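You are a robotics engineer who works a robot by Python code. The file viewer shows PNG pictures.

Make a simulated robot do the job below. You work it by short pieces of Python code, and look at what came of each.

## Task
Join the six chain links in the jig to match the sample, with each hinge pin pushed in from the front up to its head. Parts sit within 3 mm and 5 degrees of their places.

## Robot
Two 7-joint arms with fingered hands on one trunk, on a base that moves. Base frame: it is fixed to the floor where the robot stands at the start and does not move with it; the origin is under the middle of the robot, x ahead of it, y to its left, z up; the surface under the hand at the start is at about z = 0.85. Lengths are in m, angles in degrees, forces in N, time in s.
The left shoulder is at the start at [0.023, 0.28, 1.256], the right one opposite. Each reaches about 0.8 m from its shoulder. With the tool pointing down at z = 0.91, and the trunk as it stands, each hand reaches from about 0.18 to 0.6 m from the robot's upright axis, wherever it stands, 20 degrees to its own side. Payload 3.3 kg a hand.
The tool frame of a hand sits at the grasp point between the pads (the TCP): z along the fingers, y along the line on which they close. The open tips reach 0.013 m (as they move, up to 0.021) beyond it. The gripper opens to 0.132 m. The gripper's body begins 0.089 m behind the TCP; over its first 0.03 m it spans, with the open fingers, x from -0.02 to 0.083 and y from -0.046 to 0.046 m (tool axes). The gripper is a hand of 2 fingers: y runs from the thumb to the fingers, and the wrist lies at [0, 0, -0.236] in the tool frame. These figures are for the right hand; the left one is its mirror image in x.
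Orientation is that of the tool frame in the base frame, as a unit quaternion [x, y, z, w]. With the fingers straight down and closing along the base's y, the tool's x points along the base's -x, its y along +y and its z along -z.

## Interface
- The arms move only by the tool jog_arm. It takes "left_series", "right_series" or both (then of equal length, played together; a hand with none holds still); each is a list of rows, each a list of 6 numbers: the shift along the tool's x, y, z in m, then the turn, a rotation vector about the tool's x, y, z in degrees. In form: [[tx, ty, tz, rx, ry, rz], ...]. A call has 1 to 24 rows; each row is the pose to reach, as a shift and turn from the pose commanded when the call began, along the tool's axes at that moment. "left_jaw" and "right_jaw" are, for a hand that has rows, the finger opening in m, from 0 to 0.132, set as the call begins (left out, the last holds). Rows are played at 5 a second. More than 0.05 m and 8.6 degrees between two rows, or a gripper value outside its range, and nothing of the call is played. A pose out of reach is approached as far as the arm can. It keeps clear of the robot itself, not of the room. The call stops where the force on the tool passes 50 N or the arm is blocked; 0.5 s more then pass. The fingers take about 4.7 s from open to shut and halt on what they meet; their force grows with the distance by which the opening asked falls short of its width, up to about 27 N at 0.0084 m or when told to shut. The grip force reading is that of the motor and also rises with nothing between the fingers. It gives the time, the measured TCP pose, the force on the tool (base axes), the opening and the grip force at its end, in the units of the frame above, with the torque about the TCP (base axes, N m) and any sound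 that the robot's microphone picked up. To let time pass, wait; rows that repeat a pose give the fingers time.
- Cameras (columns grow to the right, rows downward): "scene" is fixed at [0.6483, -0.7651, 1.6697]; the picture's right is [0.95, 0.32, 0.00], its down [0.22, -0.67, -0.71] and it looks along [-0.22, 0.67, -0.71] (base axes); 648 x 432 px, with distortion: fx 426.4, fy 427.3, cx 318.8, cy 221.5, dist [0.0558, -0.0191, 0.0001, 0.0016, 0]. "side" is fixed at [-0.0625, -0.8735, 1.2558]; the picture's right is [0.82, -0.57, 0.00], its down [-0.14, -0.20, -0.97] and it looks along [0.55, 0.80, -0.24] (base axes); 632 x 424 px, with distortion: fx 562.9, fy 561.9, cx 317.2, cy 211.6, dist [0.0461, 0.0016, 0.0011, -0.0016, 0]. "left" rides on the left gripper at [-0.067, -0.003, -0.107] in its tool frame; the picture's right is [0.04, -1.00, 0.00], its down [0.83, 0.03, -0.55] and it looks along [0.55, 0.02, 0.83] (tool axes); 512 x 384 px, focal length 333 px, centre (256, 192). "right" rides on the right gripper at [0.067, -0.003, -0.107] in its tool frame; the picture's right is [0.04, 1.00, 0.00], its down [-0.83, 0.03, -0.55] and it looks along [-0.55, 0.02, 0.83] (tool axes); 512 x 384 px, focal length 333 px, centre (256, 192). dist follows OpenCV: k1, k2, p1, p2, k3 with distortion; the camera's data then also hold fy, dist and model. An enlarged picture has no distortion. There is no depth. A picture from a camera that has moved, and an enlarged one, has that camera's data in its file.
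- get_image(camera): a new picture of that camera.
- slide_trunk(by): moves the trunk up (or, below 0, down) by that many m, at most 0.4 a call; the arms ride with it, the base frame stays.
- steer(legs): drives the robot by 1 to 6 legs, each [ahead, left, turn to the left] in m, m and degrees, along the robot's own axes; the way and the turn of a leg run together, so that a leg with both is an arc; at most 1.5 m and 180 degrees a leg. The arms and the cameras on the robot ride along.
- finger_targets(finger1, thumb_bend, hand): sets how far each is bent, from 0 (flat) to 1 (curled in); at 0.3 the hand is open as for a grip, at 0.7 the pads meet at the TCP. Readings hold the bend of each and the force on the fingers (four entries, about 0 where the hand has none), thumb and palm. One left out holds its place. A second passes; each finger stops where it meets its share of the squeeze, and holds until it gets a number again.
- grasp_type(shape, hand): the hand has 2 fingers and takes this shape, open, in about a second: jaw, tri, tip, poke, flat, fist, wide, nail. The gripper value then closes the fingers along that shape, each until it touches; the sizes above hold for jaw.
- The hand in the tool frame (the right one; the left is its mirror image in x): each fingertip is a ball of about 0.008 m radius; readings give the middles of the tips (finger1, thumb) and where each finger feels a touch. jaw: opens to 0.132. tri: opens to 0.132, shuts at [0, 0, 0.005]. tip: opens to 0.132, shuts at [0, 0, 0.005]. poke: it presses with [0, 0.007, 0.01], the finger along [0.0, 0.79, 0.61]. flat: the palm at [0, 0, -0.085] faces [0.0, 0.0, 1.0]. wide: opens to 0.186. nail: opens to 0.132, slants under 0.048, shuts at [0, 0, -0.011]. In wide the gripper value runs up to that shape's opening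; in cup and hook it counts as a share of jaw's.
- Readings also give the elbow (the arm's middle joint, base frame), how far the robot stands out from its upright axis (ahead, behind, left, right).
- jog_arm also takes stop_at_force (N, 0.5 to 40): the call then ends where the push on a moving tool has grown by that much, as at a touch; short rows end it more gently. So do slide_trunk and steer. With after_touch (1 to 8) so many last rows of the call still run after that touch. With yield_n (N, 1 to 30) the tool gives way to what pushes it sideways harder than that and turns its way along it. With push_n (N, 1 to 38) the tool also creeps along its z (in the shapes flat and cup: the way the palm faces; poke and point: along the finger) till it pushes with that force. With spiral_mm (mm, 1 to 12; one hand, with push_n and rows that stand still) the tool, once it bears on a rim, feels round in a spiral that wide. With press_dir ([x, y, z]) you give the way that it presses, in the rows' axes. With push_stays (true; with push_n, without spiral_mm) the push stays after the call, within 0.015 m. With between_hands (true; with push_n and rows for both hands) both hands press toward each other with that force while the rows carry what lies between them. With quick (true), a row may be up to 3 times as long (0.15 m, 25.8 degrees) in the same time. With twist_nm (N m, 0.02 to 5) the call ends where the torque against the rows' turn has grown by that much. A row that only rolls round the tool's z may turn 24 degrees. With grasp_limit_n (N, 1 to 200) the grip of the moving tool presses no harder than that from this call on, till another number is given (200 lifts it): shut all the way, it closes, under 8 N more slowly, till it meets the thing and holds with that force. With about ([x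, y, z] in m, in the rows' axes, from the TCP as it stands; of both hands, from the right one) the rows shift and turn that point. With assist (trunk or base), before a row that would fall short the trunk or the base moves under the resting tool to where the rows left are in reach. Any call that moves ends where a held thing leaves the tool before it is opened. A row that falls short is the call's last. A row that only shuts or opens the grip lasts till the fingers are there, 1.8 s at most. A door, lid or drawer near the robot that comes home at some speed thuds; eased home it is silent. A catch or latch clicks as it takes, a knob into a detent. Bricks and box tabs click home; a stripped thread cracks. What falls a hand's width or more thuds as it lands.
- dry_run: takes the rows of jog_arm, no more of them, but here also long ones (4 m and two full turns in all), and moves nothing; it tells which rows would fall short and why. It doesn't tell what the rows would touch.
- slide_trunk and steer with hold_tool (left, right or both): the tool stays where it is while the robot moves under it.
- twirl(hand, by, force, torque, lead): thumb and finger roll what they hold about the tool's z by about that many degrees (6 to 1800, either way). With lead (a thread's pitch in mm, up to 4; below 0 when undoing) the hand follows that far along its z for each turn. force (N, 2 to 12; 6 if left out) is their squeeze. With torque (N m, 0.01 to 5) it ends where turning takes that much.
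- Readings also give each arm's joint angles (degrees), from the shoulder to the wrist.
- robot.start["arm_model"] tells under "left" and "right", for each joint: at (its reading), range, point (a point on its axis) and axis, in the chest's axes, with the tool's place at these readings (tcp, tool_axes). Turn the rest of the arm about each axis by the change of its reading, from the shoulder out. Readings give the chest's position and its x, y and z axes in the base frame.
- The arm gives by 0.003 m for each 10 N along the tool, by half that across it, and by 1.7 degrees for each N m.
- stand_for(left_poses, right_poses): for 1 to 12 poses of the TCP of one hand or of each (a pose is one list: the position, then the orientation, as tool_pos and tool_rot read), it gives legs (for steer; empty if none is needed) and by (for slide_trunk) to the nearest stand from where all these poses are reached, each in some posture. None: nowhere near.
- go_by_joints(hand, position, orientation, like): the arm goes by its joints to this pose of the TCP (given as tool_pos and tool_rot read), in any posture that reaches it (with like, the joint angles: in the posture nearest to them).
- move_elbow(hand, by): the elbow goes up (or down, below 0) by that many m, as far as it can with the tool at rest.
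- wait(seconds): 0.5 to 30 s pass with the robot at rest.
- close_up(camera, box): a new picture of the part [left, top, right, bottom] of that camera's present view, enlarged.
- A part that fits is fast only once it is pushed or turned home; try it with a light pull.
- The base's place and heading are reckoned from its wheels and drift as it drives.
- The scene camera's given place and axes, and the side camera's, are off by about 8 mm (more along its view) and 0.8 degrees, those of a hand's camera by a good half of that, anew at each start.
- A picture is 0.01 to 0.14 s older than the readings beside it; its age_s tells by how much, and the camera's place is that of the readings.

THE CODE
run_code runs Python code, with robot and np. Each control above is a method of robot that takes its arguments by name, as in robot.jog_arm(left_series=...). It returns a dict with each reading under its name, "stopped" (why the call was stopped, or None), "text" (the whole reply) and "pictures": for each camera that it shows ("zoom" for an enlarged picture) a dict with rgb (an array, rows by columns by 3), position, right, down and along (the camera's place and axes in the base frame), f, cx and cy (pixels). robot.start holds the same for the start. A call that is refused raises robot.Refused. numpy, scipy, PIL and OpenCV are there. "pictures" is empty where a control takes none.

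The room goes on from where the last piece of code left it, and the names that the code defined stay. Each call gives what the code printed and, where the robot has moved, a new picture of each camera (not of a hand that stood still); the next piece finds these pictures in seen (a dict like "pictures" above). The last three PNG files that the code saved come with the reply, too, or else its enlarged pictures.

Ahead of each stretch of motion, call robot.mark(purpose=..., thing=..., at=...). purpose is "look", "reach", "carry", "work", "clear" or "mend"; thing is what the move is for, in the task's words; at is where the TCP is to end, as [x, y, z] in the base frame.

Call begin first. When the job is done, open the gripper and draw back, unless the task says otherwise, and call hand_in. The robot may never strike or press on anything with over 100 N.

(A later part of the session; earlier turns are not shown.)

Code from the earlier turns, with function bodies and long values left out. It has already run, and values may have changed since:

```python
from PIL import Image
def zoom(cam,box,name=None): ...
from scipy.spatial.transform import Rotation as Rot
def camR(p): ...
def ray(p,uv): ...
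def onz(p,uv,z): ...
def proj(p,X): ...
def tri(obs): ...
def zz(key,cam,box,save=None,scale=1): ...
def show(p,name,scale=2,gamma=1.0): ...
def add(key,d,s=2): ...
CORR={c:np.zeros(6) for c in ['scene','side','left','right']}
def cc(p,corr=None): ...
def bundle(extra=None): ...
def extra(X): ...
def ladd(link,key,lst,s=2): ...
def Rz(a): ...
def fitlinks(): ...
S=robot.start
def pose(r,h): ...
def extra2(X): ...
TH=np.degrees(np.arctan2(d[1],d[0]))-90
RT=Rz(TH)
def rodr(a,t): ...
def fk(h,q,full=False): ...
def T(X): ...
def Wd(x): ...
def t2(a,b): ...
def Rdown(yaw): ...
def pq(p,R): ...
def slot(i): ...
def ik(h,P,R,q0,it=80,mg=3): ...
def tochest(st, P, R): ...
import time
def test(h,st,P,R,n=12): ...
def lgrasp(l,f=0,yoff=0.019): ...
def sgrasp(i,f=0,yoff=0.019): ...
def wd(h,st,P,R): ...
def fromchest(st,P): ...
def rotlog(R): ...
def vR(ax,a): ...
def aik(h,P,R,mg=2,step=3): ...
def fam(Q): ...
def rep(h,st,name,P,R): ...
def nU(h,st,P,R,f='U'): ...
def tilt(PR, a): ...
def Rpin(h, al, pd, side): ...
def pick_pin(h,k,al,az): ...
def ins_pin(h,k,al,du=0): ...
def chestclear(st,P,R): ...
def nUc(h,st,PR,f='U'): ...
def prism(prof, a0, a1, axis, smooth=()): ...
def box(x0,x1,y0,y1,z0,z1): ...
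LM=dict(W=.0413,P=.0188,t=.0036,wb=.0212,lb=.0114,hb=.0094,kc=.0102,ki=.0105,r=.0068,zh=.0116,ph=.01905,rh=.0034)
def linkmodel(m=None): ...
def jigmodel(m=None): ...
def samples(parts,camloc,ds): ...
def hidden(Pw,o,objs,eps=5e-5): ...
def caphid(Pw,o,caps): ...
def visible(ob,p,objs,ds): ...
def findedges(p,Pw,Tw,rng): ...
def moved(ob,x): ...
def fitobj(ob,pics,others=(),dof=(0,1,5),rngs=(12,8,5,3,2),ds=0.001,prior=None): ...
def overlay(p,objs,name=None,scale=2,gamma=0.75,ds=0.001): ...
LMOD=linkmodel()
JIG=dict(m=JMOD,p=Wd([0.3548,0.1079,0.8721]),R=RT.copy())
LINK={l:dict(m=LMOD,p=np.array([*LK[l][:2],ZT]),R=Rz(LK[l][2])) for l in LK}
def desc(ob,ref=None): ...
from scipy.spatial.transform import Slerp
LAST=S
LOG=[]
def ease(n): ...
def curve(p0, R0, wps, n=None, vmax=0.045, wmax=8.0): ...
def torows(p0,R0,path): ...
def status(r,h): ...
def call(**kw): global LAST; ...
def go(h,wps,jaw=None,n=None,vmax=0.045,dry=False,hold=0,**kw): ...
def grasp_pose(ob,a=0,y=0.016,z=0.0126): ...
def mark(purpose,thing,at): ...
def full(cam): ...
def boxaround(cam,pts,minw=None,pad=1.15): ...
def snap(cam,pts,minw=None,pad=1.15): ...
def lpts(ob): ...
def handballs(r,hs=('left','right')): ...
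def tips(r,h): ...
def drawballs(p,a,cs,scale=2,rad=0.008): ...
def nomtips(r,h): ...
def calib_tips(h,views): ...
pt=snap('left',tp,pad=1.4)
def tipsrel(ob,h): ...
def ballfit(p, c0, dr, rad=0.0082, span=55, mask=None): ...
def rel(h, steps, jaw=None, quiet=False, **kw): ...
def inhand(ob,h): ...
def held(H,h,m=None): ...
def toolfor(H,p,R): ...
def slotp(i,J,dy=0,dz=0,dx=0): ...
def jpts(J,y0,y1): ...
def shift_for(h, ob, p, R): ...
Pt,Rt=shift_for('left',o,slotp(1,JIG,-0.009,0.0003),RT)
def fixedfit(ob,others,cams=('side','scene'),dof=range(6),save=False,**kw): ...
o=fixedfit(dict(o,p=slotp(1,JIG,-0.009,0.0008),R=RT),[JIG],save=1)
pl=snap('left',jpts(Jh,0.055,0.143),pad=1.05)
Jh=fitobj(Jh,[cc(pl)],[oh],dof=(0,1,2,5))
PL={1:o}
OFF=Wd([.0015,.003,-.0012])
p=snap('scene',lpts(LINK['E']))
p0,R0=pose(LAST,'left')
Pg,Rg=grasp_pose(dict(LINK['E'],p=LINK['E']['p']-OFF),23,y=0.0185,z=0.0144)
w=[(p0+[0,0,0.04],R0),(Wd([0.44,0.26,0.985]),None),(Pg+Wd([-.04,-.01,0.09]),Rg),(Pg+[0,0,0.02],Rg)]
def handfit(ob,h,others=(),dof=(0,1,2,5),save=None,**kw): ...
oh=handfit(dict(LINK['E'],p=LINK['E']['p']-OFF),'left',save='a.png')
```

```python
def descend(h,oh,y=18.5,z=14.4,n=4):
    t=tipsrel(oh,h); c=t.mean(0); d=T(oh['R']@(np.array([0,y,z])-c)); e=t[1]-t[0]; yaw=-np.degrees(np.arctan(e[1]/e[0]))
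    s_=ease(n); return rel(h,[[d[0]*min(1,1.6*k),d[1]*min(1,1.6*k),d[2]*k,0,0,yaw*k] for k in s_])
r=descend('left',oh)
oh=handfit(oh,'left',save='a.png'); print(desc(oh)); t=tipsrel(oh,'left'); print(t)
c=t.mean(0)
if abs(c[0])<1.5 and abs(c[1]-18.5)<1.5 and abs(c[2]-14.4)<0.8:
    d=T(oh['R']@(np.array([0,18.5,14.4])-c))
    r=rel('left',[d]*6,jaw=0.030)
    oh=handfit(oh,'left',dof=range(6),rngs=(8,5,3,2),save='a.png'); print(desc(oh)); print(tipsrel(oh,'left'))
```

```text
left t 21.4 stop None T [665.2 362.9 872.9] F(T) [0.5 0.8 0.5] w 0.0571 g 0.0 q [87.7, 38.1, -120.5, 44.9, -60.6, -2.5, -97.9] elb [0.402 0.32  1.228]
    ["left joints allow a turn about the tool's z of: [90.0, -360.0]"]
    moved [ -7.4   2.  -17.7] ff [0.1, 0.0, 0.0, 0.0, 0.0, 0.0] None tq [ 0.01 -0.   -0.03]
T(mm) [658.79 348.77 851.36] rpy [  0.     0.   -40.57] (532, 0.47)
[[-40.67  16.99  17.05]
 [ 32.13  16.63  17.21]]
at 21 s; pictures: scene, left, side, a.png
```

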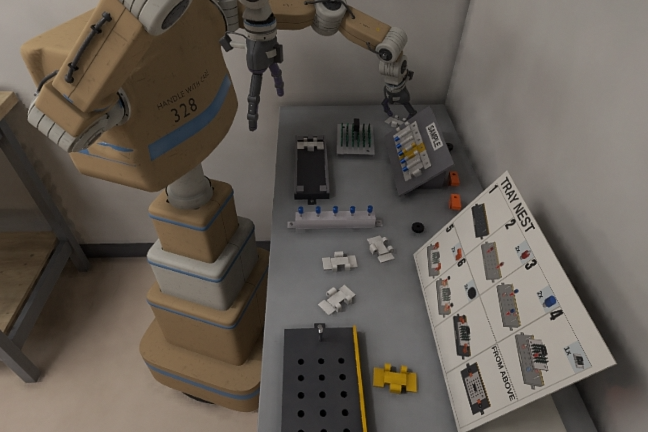

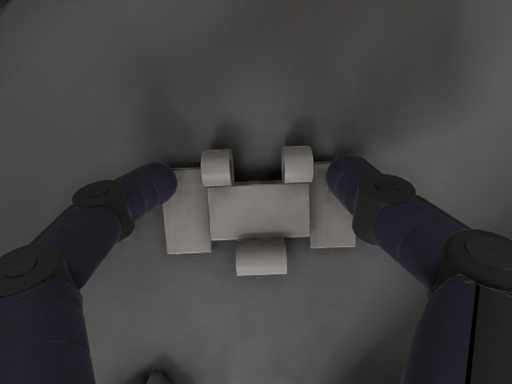

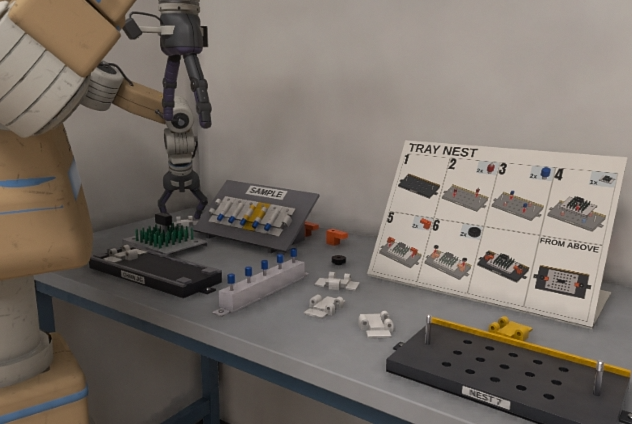

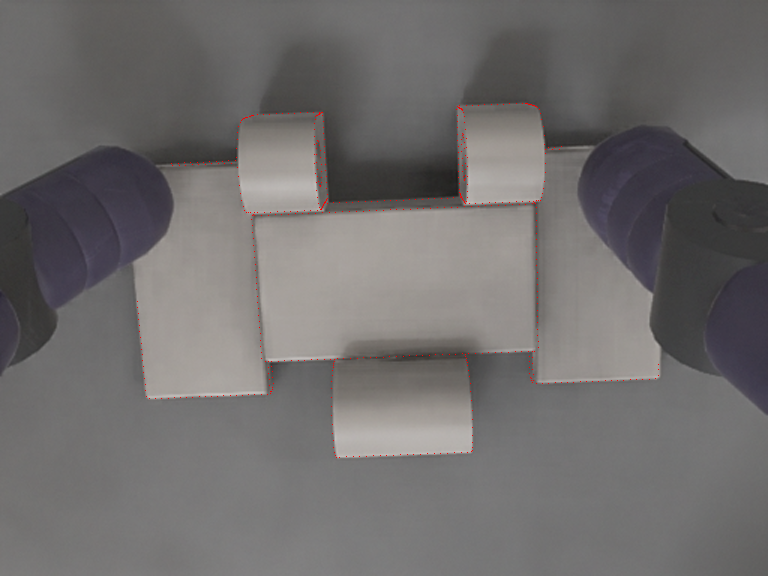

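```python
r=robot.get_image(camera='left'); print(r.keys()); print(r['text'])
def campose_tool(p,h):
    # tool pose implied by a hand picture's camera data
    p0=S['pictures'][h]; P0,R0=pose(S,h); Rc=R0.T@camR(p0); pc=R0.T@(p0['position']-P0)
    R=camR(p)@np.linalg.inv(Rc); U,_,Vt=np.linalg.svd(R); R=U@Vt; return p['position']-R@pc,R
print(T(campose_tool(r['pictures']['left'],'left')[0]),T(campose_tool(LAST['pictures']['left'],'left')[0]) if 'left' in LAST['pictures'] else None,T(LAST['left_tool_pos']))
for p in (pt,pl): print(T(campose_tool(p,'left')[0]),T(p['read']['left_tool_pos']))
```

```text
dict_keys(['stopped', 'text', 'taken', 'pictures'])
taken
[0.6668 0.3619 0.8707] None [0.6652 0.3629 0.8729]
[ 0.4764 -0.0095  0.8981] [ 0.4734 -0.0093  0.8989]
[0.3523 0.2118 0.8896] [0.3547 0.2111 0.8907]
at 21 s; pictures: none, as the robot has not moved
```

```python
def withpose(r,p,h):
    P,R=campose_tool(p,h); r=dict(r); r[h+'_tool_pos']=P; r[h+'_tool_rot']=Rot.from_matrix(R).as_quat(); return r
def sync(hs=('left','right'),wait=0):
    global LAST
    if wait: time.sleep(wait)
    for h in hs: LAST=withpose(LAST,robot.get_image(camera=h)['pictures'][h],h)
for k in range(3):
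    sync(wait=0.3); print(T(LAST['left_tool_pos']))
CORR['left'][:3]=[.002,-.0016,.0037]
tp=tips(LAST,'left'); pt2=snap('left',tp,pad=1.4)
x1=calib_tips('left',[(pt,withpose(pt['read'],pt,'left'))]); x2=calib_tips('left',[(pt2,LAST)])
print(pt['read']['left_fingertips'],pt['read']['left_grip_width'],LAST['left_fingertips'],LAST['left_grip_width'])
CORR['left'][:3]=(x1[:3]+x2[:3])/2
oh=handfit(oh,'left'); print(desc(oh)); t=tipsrel(oh,'left'); print(t)
E=LINK['E']; ims=[]
for cam in('side','scene'):
    p=cc(snap(cam,tp,minw=60)); ims.append(drawballs(p,overlay(p,[E],None,scale=1.3),[E['p']+E['R']@c/1000 for c in t],scale=1.3,rad=.0082)[:540])
Image.fromarray(np.hstack(ims)).save('a.png')
```

```text
[0.6668 0.3619 0.8707]
[0.6668 0.3619 0.8707]
[0.6668 0.3619 0.8707]
left [ 1.6476 -1.6712  5.1338  8.1993] 0.19980088832208648
left [ 1.7064 -1.793   6.0842  8.1992] 0.3295667387714117
[[0.0002, 0.0379, 0.0043], [-0.0003, -0.0379, 0.0046]] 0.0592 [[-0.0004, 0.0358, 0.0052], [0.0002, -0.037, 0.0046]] 0.0571
T(mm) [660.33 350.53 847.15] rpy [  0.     0.   -40.57] (523, 0.49)
[[-38.89  15.05  18.91]
 [ 33.91  14.42  19.28]]
at 21 s; pictures: a.png
```

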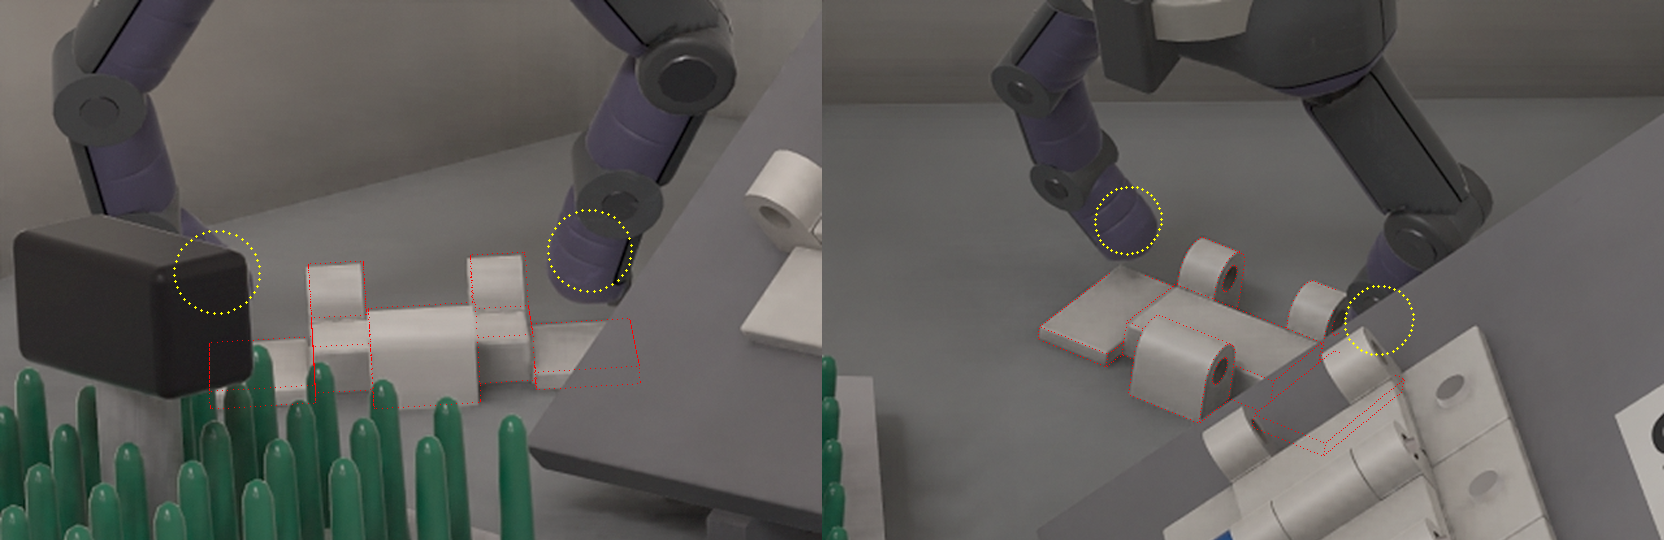

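```python
CORR['left'][2]-=0.0022
def call(**kw):
    global LAST
    LAST=robot.jog_arm(**kw); LOG.append({k:v for k,v in LAST.items() if k!='pictures'}); return LAST
def settle(h):
    a=np.array(LAST[h+'_tool_pos'])
    for k in range(8):
        b=np.array(LAST[h+'_tool_pos']); sync((h,),wait=0.2)
        if np.linalg.norm(b-LAST[h+'_tool_pos'])<1e-5: break
    print('    settled',k,(T(LAST[h+'_tool_pos'])*1000).round(1),'by',(T(LAST[h+'_tool_pos']-a)*1000).round(1))
oh=handfit(oh,'left'); t=tipsrel(oh,'left'); print(t)
d=T(oh['R']@(np.array([0,18.5,14.4])-t.mean(0))); print(d)
r=rel('left',[d]*7,jaw=0.030); settle('left')
oh=handfit(oh,'left',dof=range(6),save='a.png'); print(desc(oh)); print(tipsrel(oh,'left'))
```

```text
[[-38.92  14.63  16.8 ]
 [ 33.88  14.04  17.17]]
[ 4.6238  1.5226 -2.585 ]
left t 22.9 stop None T [670.8 362.9 868.8] F(T) [0.  0.9 1.6] w 0.0381 g 8.2 q [86.6, 36.2, -121.2, 40.3, -59.8, -0.3, -99.4] elb [0.405 0.313 1.224]
    ["left joints allow a turn about the tool's z of: [90.0, -360.0]"]
    moved [ 4.   0.9 -1.9] ff [10.3, 0.1, 0.1, 0.0, 8.1, 0.0] [[0.0008, 0.0226, 0.0056], [0.0002, -0.0203, 0.005]] tq [ 0.02  0.05 -0.01]
    settled 1 [672.6 362.9 868.6] by [ 1.8  0.  -0.2]
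T(mm) [662.52 350.8  849.64] rpy [ -0.21  -2.02 -38.92] (454, 0.49)
[[-26.4   18.55  15.45]
 [ 28.04  16.51  13.8 ]]
at 23 s; pictures: scene, left, side, a.png
```

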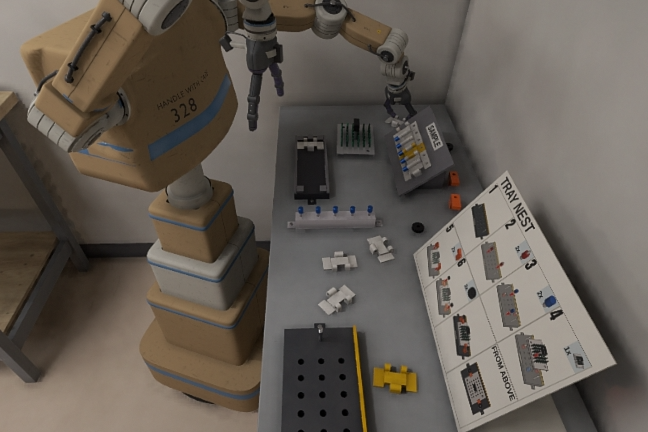

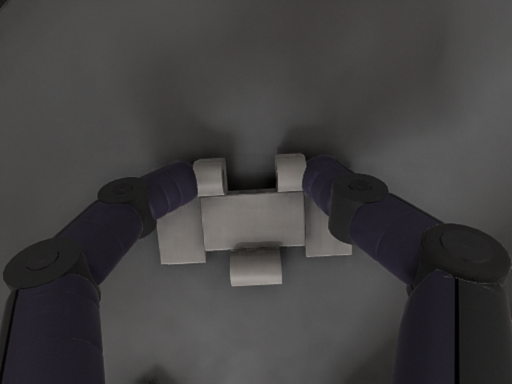

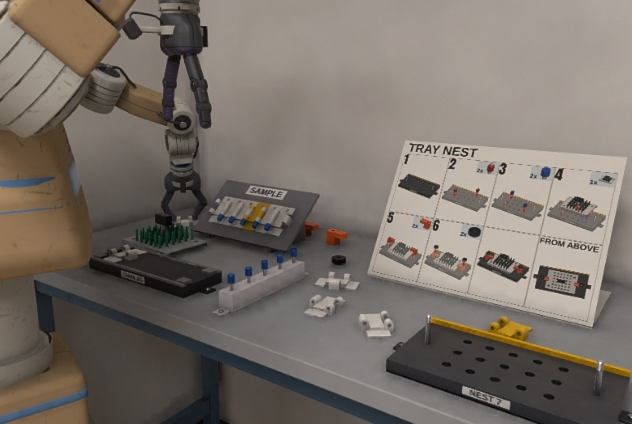

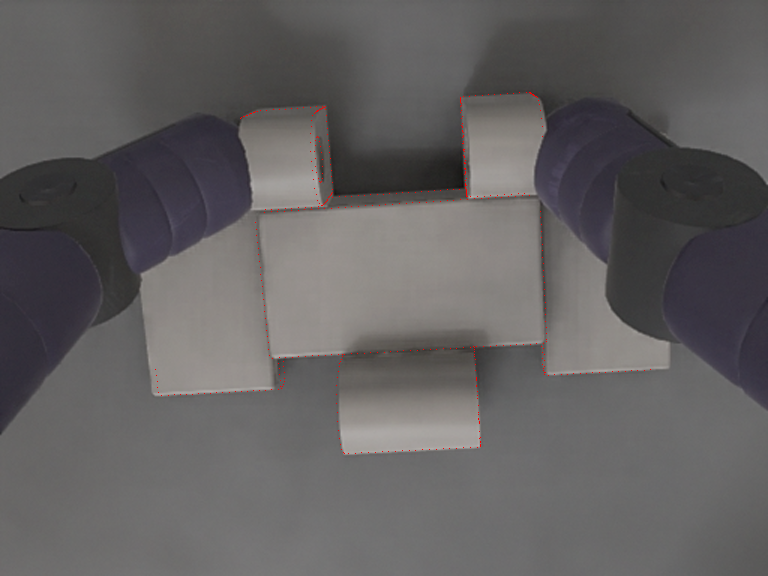

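```python
OFF=Wd([.0005,.002,.0005])
H=inhand(oh,'left'); p0,R0=pose(LAST,'left')
Pt,Rt=toolfor(H,slotp(2,JIG,-0.027,0.009)-OFF,RT)
w=[(p0+[0,0,0.025],R0),(p0+Wd([-.05,-.01,0.105]),R0),(Wd([0.45,0.21,0.985]),None),(Pt+[0,0,0.035],Rt),(Pt,Rt)]
go('left',w,dry=True)
mark('carry','chain link',toolfor(H,slotp(2,JIG)-OFF,RT)[0])
r=go('left',w,n=18); settle('left')
oh=handfit(held(H,'left'),'left',dof=range(6),save='a.png'); print(desc(oh)); print(tipsrel(oh,'left'))
o=fixedfit(dict(oh,p=oh['p']+OFF),[JIG,PL[1]],save=1); print(desc(o),desc(o,JIG))
```

```text
16 every row is in reach
left fingertips at the last pose, as now bent (base frame): [[0.255, 0.258, 0.894], [0.306, 0.275, 0.893]]
left t 27.7 stop None T [355.4 150.5 899.2] F(T) [-0.9 -0.   0. ] w 0.0374 g 8.8 q [104.2, 10.5, -128.5, 113.9, -72.2, 10.4, 24.7] elb [0.398 0.183 1.306]
    ["left joints allow a turn about the tool's z of: [200.0, -150.0]"]
    err mm [ 0.2 -1.6 -0.4] deg [0.12 0.16 0.19]
    settled 1 [356.8 150.7 899.4] by [1.3 0.2 0.2]
T(mm) [355.5  137.78 876.57] rpy [ 9.84  0.12 -0.54] (432, 0.42)
[[-26.07  18.61  16.3 ]
 [ 28.09  16.92  14.98]]
T(mm) [354.85 140.15 877.26] rpy [11.32  1.07 -0.88] (1097, 0.5) rel(mm) [ 0.05 32.25  5.16] rpy [11.32  1.07 -0.88] (1097, 0.5)
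at 28 s; pictures: scene, left, side, a.png, f.png
```

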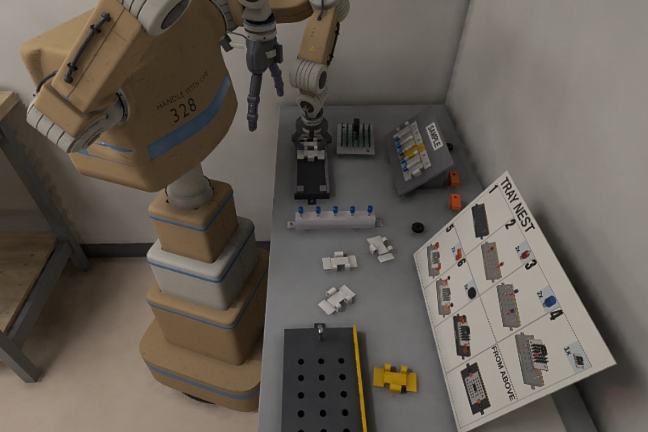

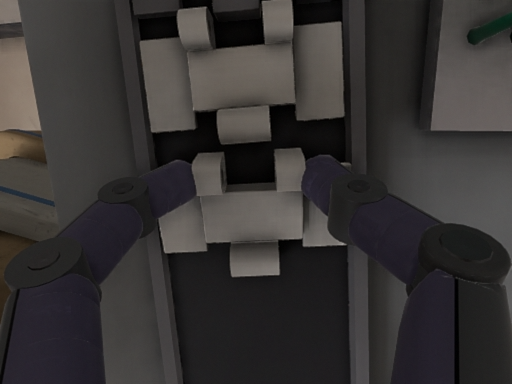

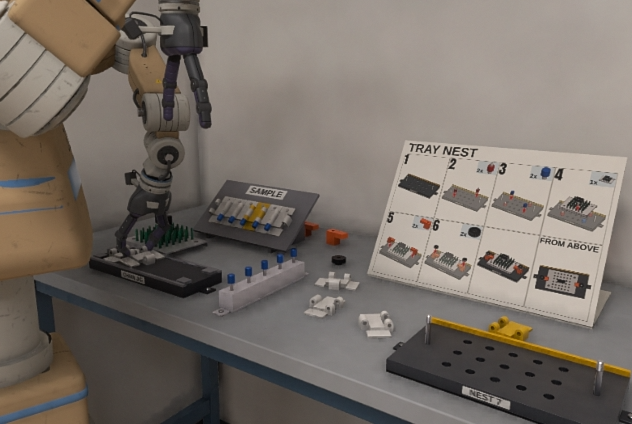

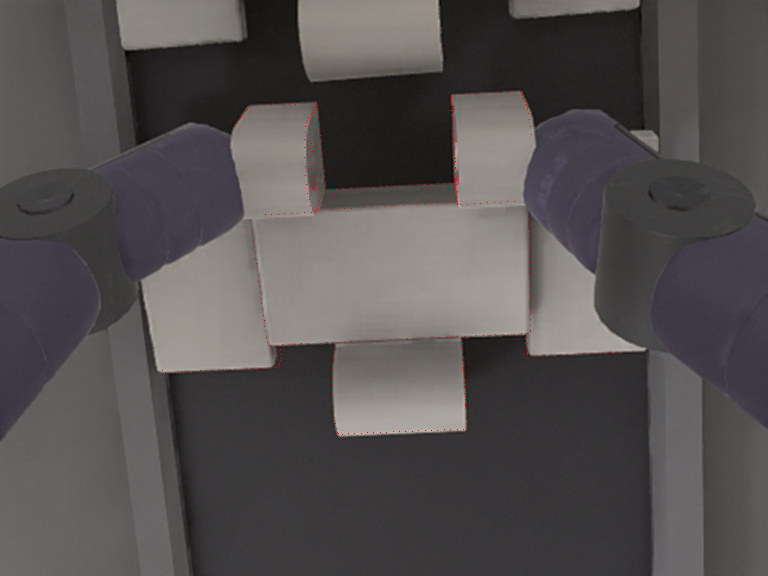

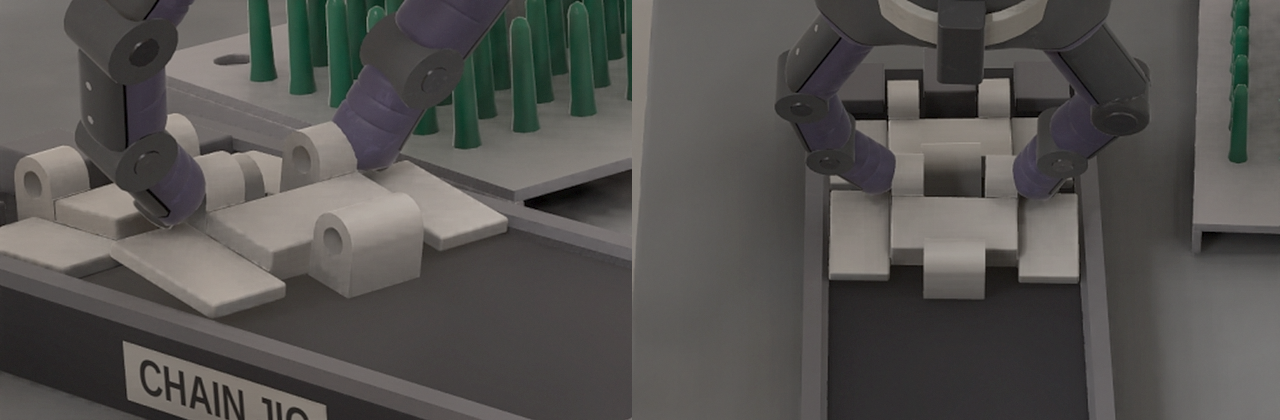

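```python
def hinge(ob,s_=1): return ob['p']+ob['R']@[0,s_*LM['ph'],LM['zh']]
def jrel(P,J=None): J=J or JIG; return J['R'].T@(P-J['p'])*1000
hp=jrel(hinge(o)); print(hp, jrel(hinge(PL[1],-1)))
d=np.array([-0.25,51.5,11.5])-hp
r=rel('left',[np.r_[d*k,0,-1.0*min(1,2*k),1.0*min(1,2*k)] for k in ease(4)]); settle('left')
o=fixedfit(dict(o,p=JIG['p']+RT@[0,0.0325,0.0003],R=RT),[JIG,PL[1]],save=1); print(desc(o,JIG),jrel(hinge(o)))
def junction(h,a,b,save='a.png'):
    # a: held link, b: placed link, both as guessed in the readings' frame
    pl=cc(snap(h,np.r_[lpts(a),lpts(b)],pad=1.02))
    a=fitobj(a,[pl],[b],dof=(0,1,2,5),rngs=(14,8,5,3,2)); b=fitobj(dict(b,p=np.r_[b['p'][:2],a['p'][2]]),[pl],[a],dof=(0,1,2,5),rngs=(14,8,5,3,2))
    print('hand cam: held rel placed',desc(a,b),'hinge',jrel(hinge(a),b).round(2))
    c=(hinge(a)+hinge(b,-1))/2; p=cc(snap(h,[c],minw=120)); overlay(p,[],save,scale=1.5)
    return a,b
oh,bh=junction('left',dict(o,p=o['p']-OFF),dict(PL[1],p=PL[1]['p']-OFF)); print(tipsrel(oh,'left'))
```

```text
[ 0.5793 48.6516 20.2664] [-0.3249 68.0657 11.5648]
left t 29.0 stop None T [355.1 152.5 891.2] F(T) [ 0.1 -1.   4.6] w 0.0374 g 13.6 q [102.8, 10.2, -129.0, 114.0, -72.1, 8.2, 27.0] elb [0.402 0.183 1.298]
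    ["left joints allow a turn about the tool's z of: [200.0, -140.0]"]
    moved [-1.7  1.8 -8.2] ff [11.9, 0.0, 0.0, 0.0, 10.6, 0.0] [[0.0009, 0.0223, 0.0068], [0.0014, -0.0234, 0.0074]] tq [ 0.01 -0.01  0.  ]
    settled 1 [354.9 151.8 891. ] by [-0.2 -0.6 -0.2]
rel(mm) [ 0.07 30.73 -0.13] rpy [-0.04 -0.24  0.63] (990, 0.47) [-0.1915 49.7817 11.4631]
hand cam: held rel placed rel(mm) [  0.05 -56.06  -0.33] rpy [-0.07 -0.15  0.41] (465, 0.45) hinge [ -0.11 -37.    11.25]
[[-25.41  18.42  14.37]
 [ 27.26  16.74  13.74]]
at 29 s; pictures: scene, left, side, f.png, a.png
```

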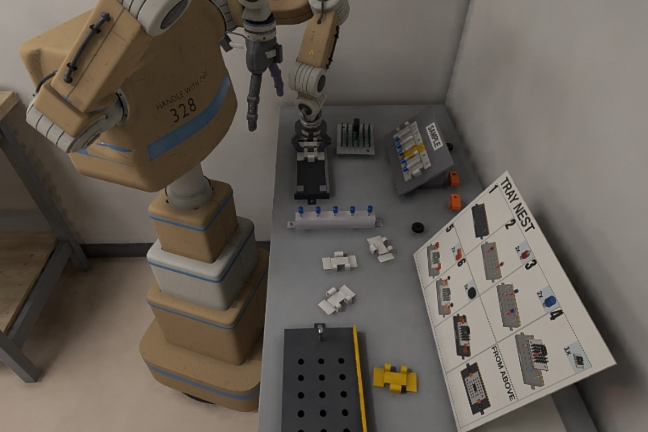

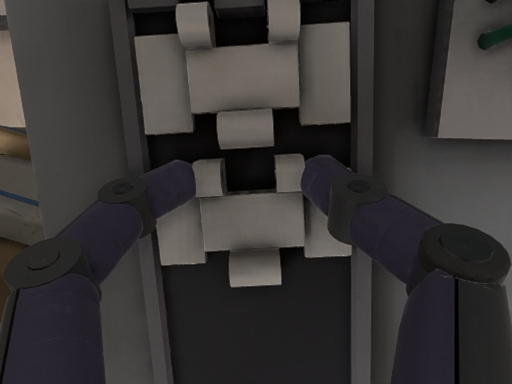

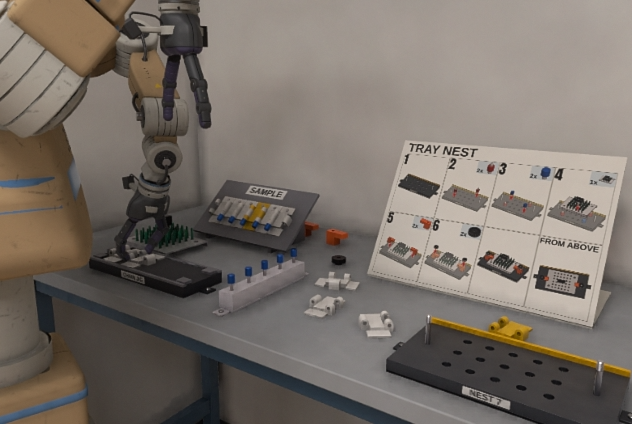

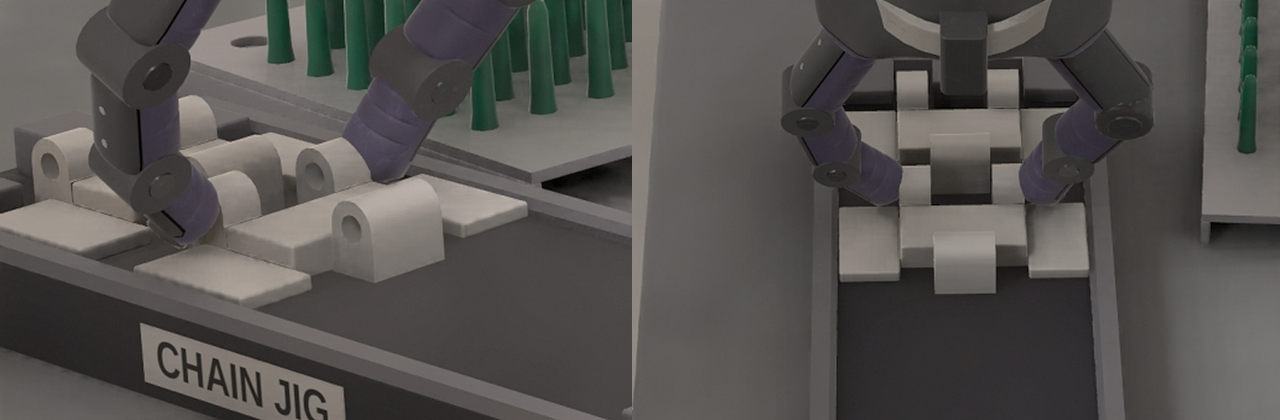

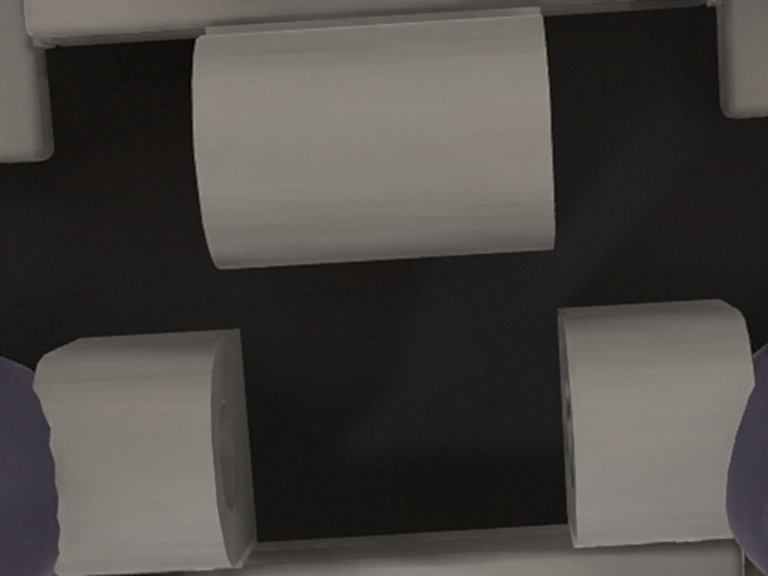

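```python
r=rel('left',[[0,y,0.7] for y in (3,8,14,20,25,28.5)],stop_at_force=5); settle('left')
def chainfit(idx,guess=None,cams=('side','scene'),save=True):
    pts=np.concatenate([lpts(PL[i]) for i in idx]); ps=[cc(snap(c,pts,minw=70)) for c in cams]
    for it in range(2):
        for i in idx: PL[i]=fitobj(PL[i],ps,[JIG]+[PL[j] for j in PL if j!=i],dof=(0,1,5) if it==0 else range(6),rngs=(8,5,3) if it==0 else (3,2))
    for i in idx: print(i,desc(PL[i],JIG),'nominal y',round(114.7-38.1*(i-.5),2))
    if save: Image.fromarray(np.hstack([overlay(p,[],None,scale=1)[:420] for p in ps])).save('f.png')
for i in(1,2): PL[i]=dict(m=LMOD,p=slotp(i,JIG),R=RT)
chainfit([1,2])
```

```text
left t 30.7 stop None T [355.5 179.6 890.4] F(T) [-1.  -3.   4.7] w 0.0378 g 15.2 q [104.1, 14.5, -131.6, 118.8, -70.8, 5.3, 26.8] elb [0.403 0.204 1.306]
    ["left joints allow a turn about the tool's z of: [200.0, -140.0]"]
    moved [ 0.6 27.8 -0.6] ff [12.8, 0.0, 0.0, 0.1, 13.8, 0.0] [[0.0006, 0.0229, 0.0067], [0.0019, -0.0233, 0.0069]] tq [-0.02 -0.12 -0.06]
    settled 1 [355.5 179.9 890.7] by [0.  0.3 0.3]
1 rel(mm) [ 0.02 94.66 -0.02] rpy [-0.22 -0.01 -0.36] (469, 0.51) nominal y 95.65
2 rel(mm) [ 0.28 57.45 -0.16] rpy [-0.01 -0.23 -0.26] (789, 0.41) nominal y 57.55
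at 31 s; pictures: scene, left, side, f.png
```

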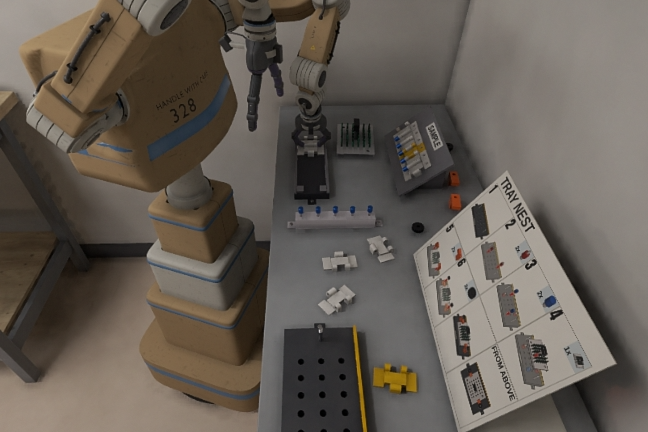

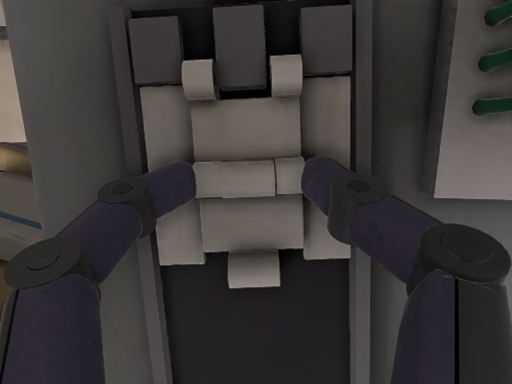

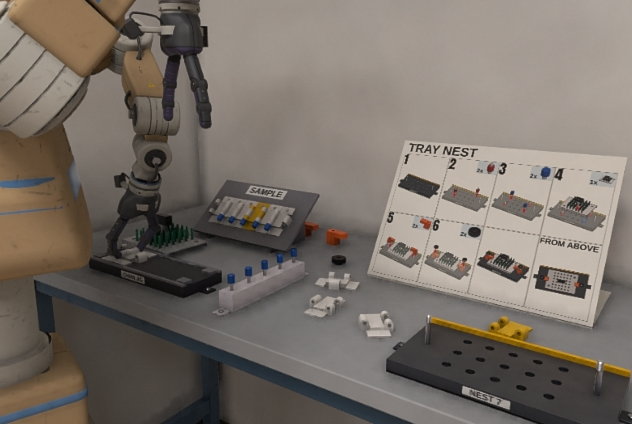

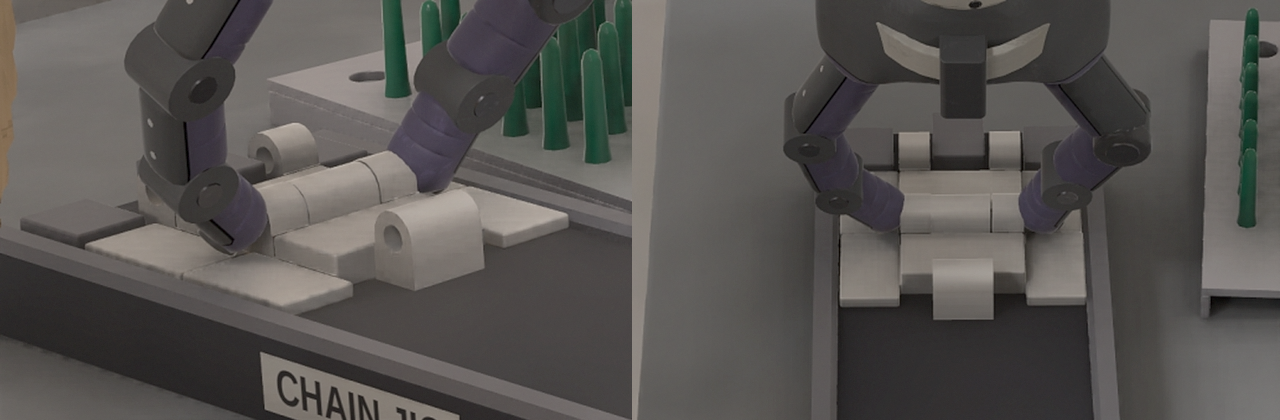

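```python
Pp=np.array([0.42,0.23,1.02]); Rp=Rdown(215)
for st in [(-0.02,-0.07,33,0)]:
    Q,E=aik('left',*tochest((0,0,-TH,0),Pp,Rp)); F=fam(Q); print([fromchest(st,e).round(3) for e in E[F=='U'][[0,-1]]])
mark('clear','chain link',Pp)
r=rel('left',[[0,-0.3,0.5],[0,-0.5,1.2],[0,-0.5,2]],jaw=0.052)
assert LAST['left_grip_width']>0.045
p0,R0=pose(LAST,'left')
r=go('left',[(p0+[0,0,0.05],R0),(Pp,Rp)],n=9); settle('left')
chainfit([1,2])
p=cc(snap('side',[hinge(PL[2])],minw=50)); overlay(p,[PL[1],PL[2]],'a.png',scale=2)
```

```text
[array([0.009, 0.402, 1.341]), array([0.012, 0.35 , 1.422])]
left t 32.8 stop None T [354.3 182.6 891.2] F(T) [ 0.1 -0.9 -0.4] w 0.0519 g 0.3 q [104.3, 14.8, -131.5, 119.5, -70.8, 5.2, 27.1] elb [0.402 0.204 1.304]
    ["left joints allow a turn about the tool's z of: [200.0, -140.0]"]
    moved [-1.3  2.8  0.5] ff [0.0, 0.1, 0.0, 0.1, 0.3, 0.1] None tq [-0.03 -0.02  0.  ]
left t 35.0 stop None T [ 474.1   70.1 1020.5] F(T) [-0.6 -0.1 -0.3] w 0.0509 g 0.1 q [119.8, 22.6, -121.5, 95.0, -68.5, 24.8, 15.1] elb [0.387 0.252 1.378]
    ["left joints allow a turn about the tool's z of: [190.0, -160.0]"]
    err mm [ 0.4 -0.   0.5] deg [0.33 0.15 0.49]
    settled 1 [ 475.6   69.8 1020. ] by [ 1.5 -0.3 -0.5]
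1 rel(mm) [ 0.16 96.25 -0.22] rpy [-0.17 -0.01  0.36] (741, 0.43) nominal y 95.65
2 rel(mm) [ 0.06 58.51 -0.13] rpy [-0.01 -0.15  0.07] (947, 0.48) nominal y 57.55
at 35 s; pictures: scene, left, side, f.png, a.png
```

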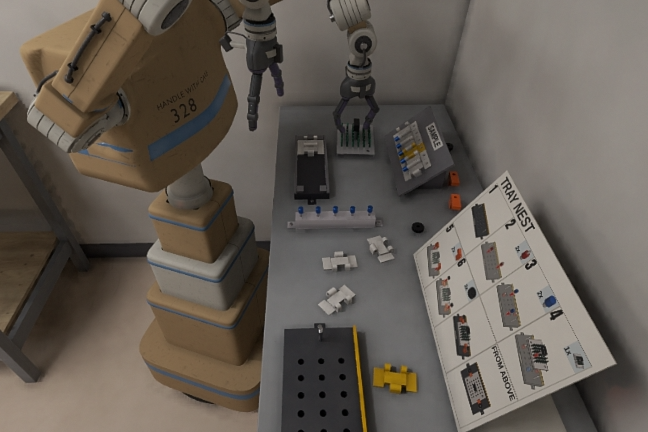

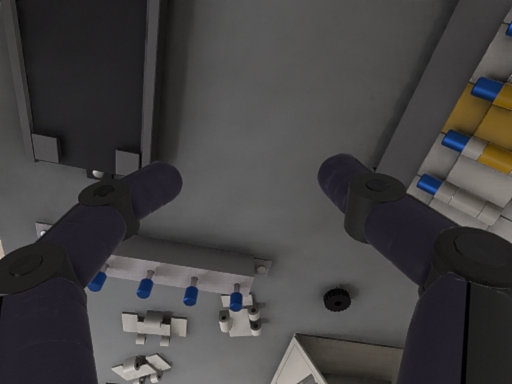

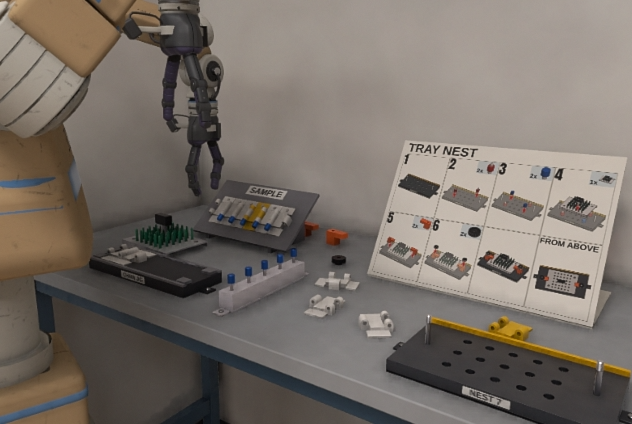

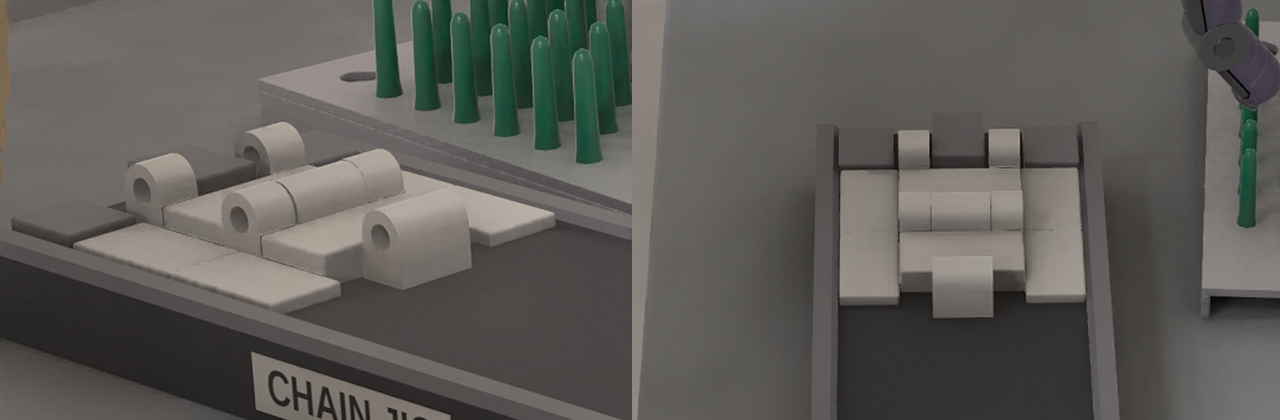

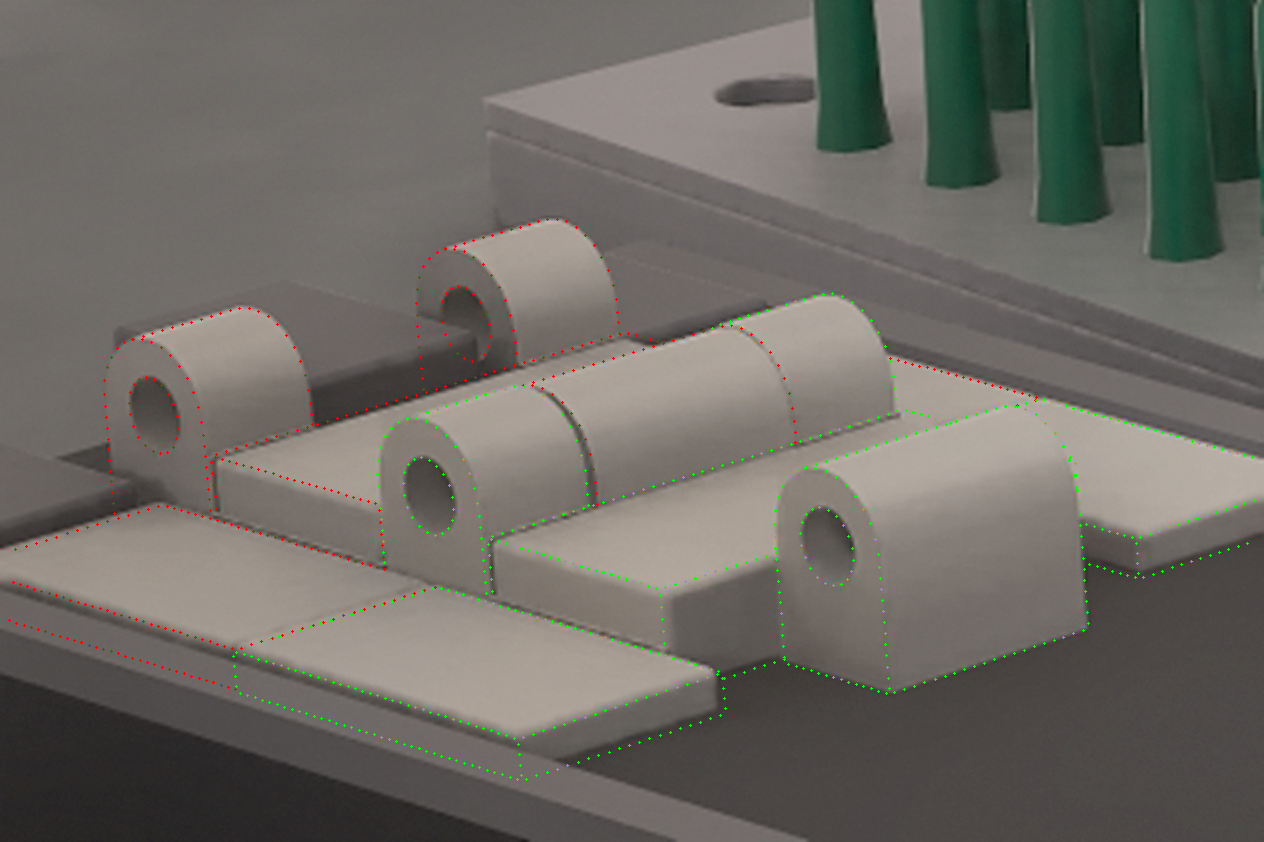

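```python
def legto(u,v,hd):
    x,y,a=LAST['robot x, y, heading']; d=Rz(-a)@(Wd([u,v,0])-[x,y,0]); th=hd+TH-a; t=np.radians(th)
    b=Rz(-th/2)@d*((t/2)/np.sin(t/2) if abs(t)>1e-6 else 1); return [float(b[0]),float(b[1]),float(th)]
leg=legto(-0.02,-0.08,35); print(leg)
mark('reach','chain link',grasp_pose(LINK['D'])[0])
LAST=robot.steer(legs=[leg]); print(LAST['text']); sync(wait=0.5)
print(T([*LAST['robot x, y, heading'][:2],0]),T(LAST['left_elbow']),T(LAST['left_tool_pos']),T(LAST['right_tool_pos']))
```

```text
[-0.033007345521474205, -0.07859105638591224, 55.382081240328255]
t: 37.9
left_tool_pos: [0.059, 0.3974, 1.0206]
left_tool_rot: [1.0, 0.007, -0.002, 0.0]
left_force: [-0.4, 0.8, -0.1]
left_torque: [0.0, 0.02, 0.02]
left_grip_width: 0.0509
left_gripper_force: 0.1
left_shape: jaw
left_bend: [0.54, 0.55]
left_finger forces: [0.0, 0.0, 0.0, 0.0, 0.1, 0.1]
left_fingertips: [[0.0004, 0.0334, 0.0056], [0.001, -0.0339, 0.0053]]
left_joint angles: [119.8, 22.6, -121.6, 95.0, -68.5, 24.7, 14.9]
left_elbow: [-0.1408, 0.3538, 1.3808]
right_tool_pos: [0.1852, 0.1408, 1.1887]
right_tool_rot: [-0.464, 0.886, -0.001, -0.001]
right_force: [-0.3, 0.0, 0.9]
right_torque: [-0.02, -0.02, 0.01]
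right_grip_width: 0.1318
right_gripper_force: 0.1
right_shape: jaw
right_bend: [0.3, 0.3]
right_finger forces: [0.1, 0.1, 0.0, 0.0, 0.0, 0.0]
right_fingertips: [[-0.0008, 0.0741, 0.0042], [-0.0001, -0.0739, 0.0052]]
right_joint angles: [138.5, -5.2, -91.1, 89.5, -83.8, 47.5, 96.9]
right_elbow: [0.3125, -0.03, 1.4715]
trunk travel left (down, up): [-0.537, 0.224]
robot x, y, heading: [0.0065, -0.0798, 55.3]
stands out: [0.485, 0.28, 0.443, 0.336]
chest position: [0.011, -0.0731, 1.2552]
chest axes: [[0.5694, 0.8219, -0.0163], [-0.822, 0.5695, -0.0009], [0.0086, 0.0139, 0.9999]]
[-0.0216 -0.0771  0.    ] [-0.0094  0.3807  1.3808] [0.1945 0.3527 1.0209] [0.2214 0.0703 1.1882]
at 38 s; pictures: scene, right, left, side
```

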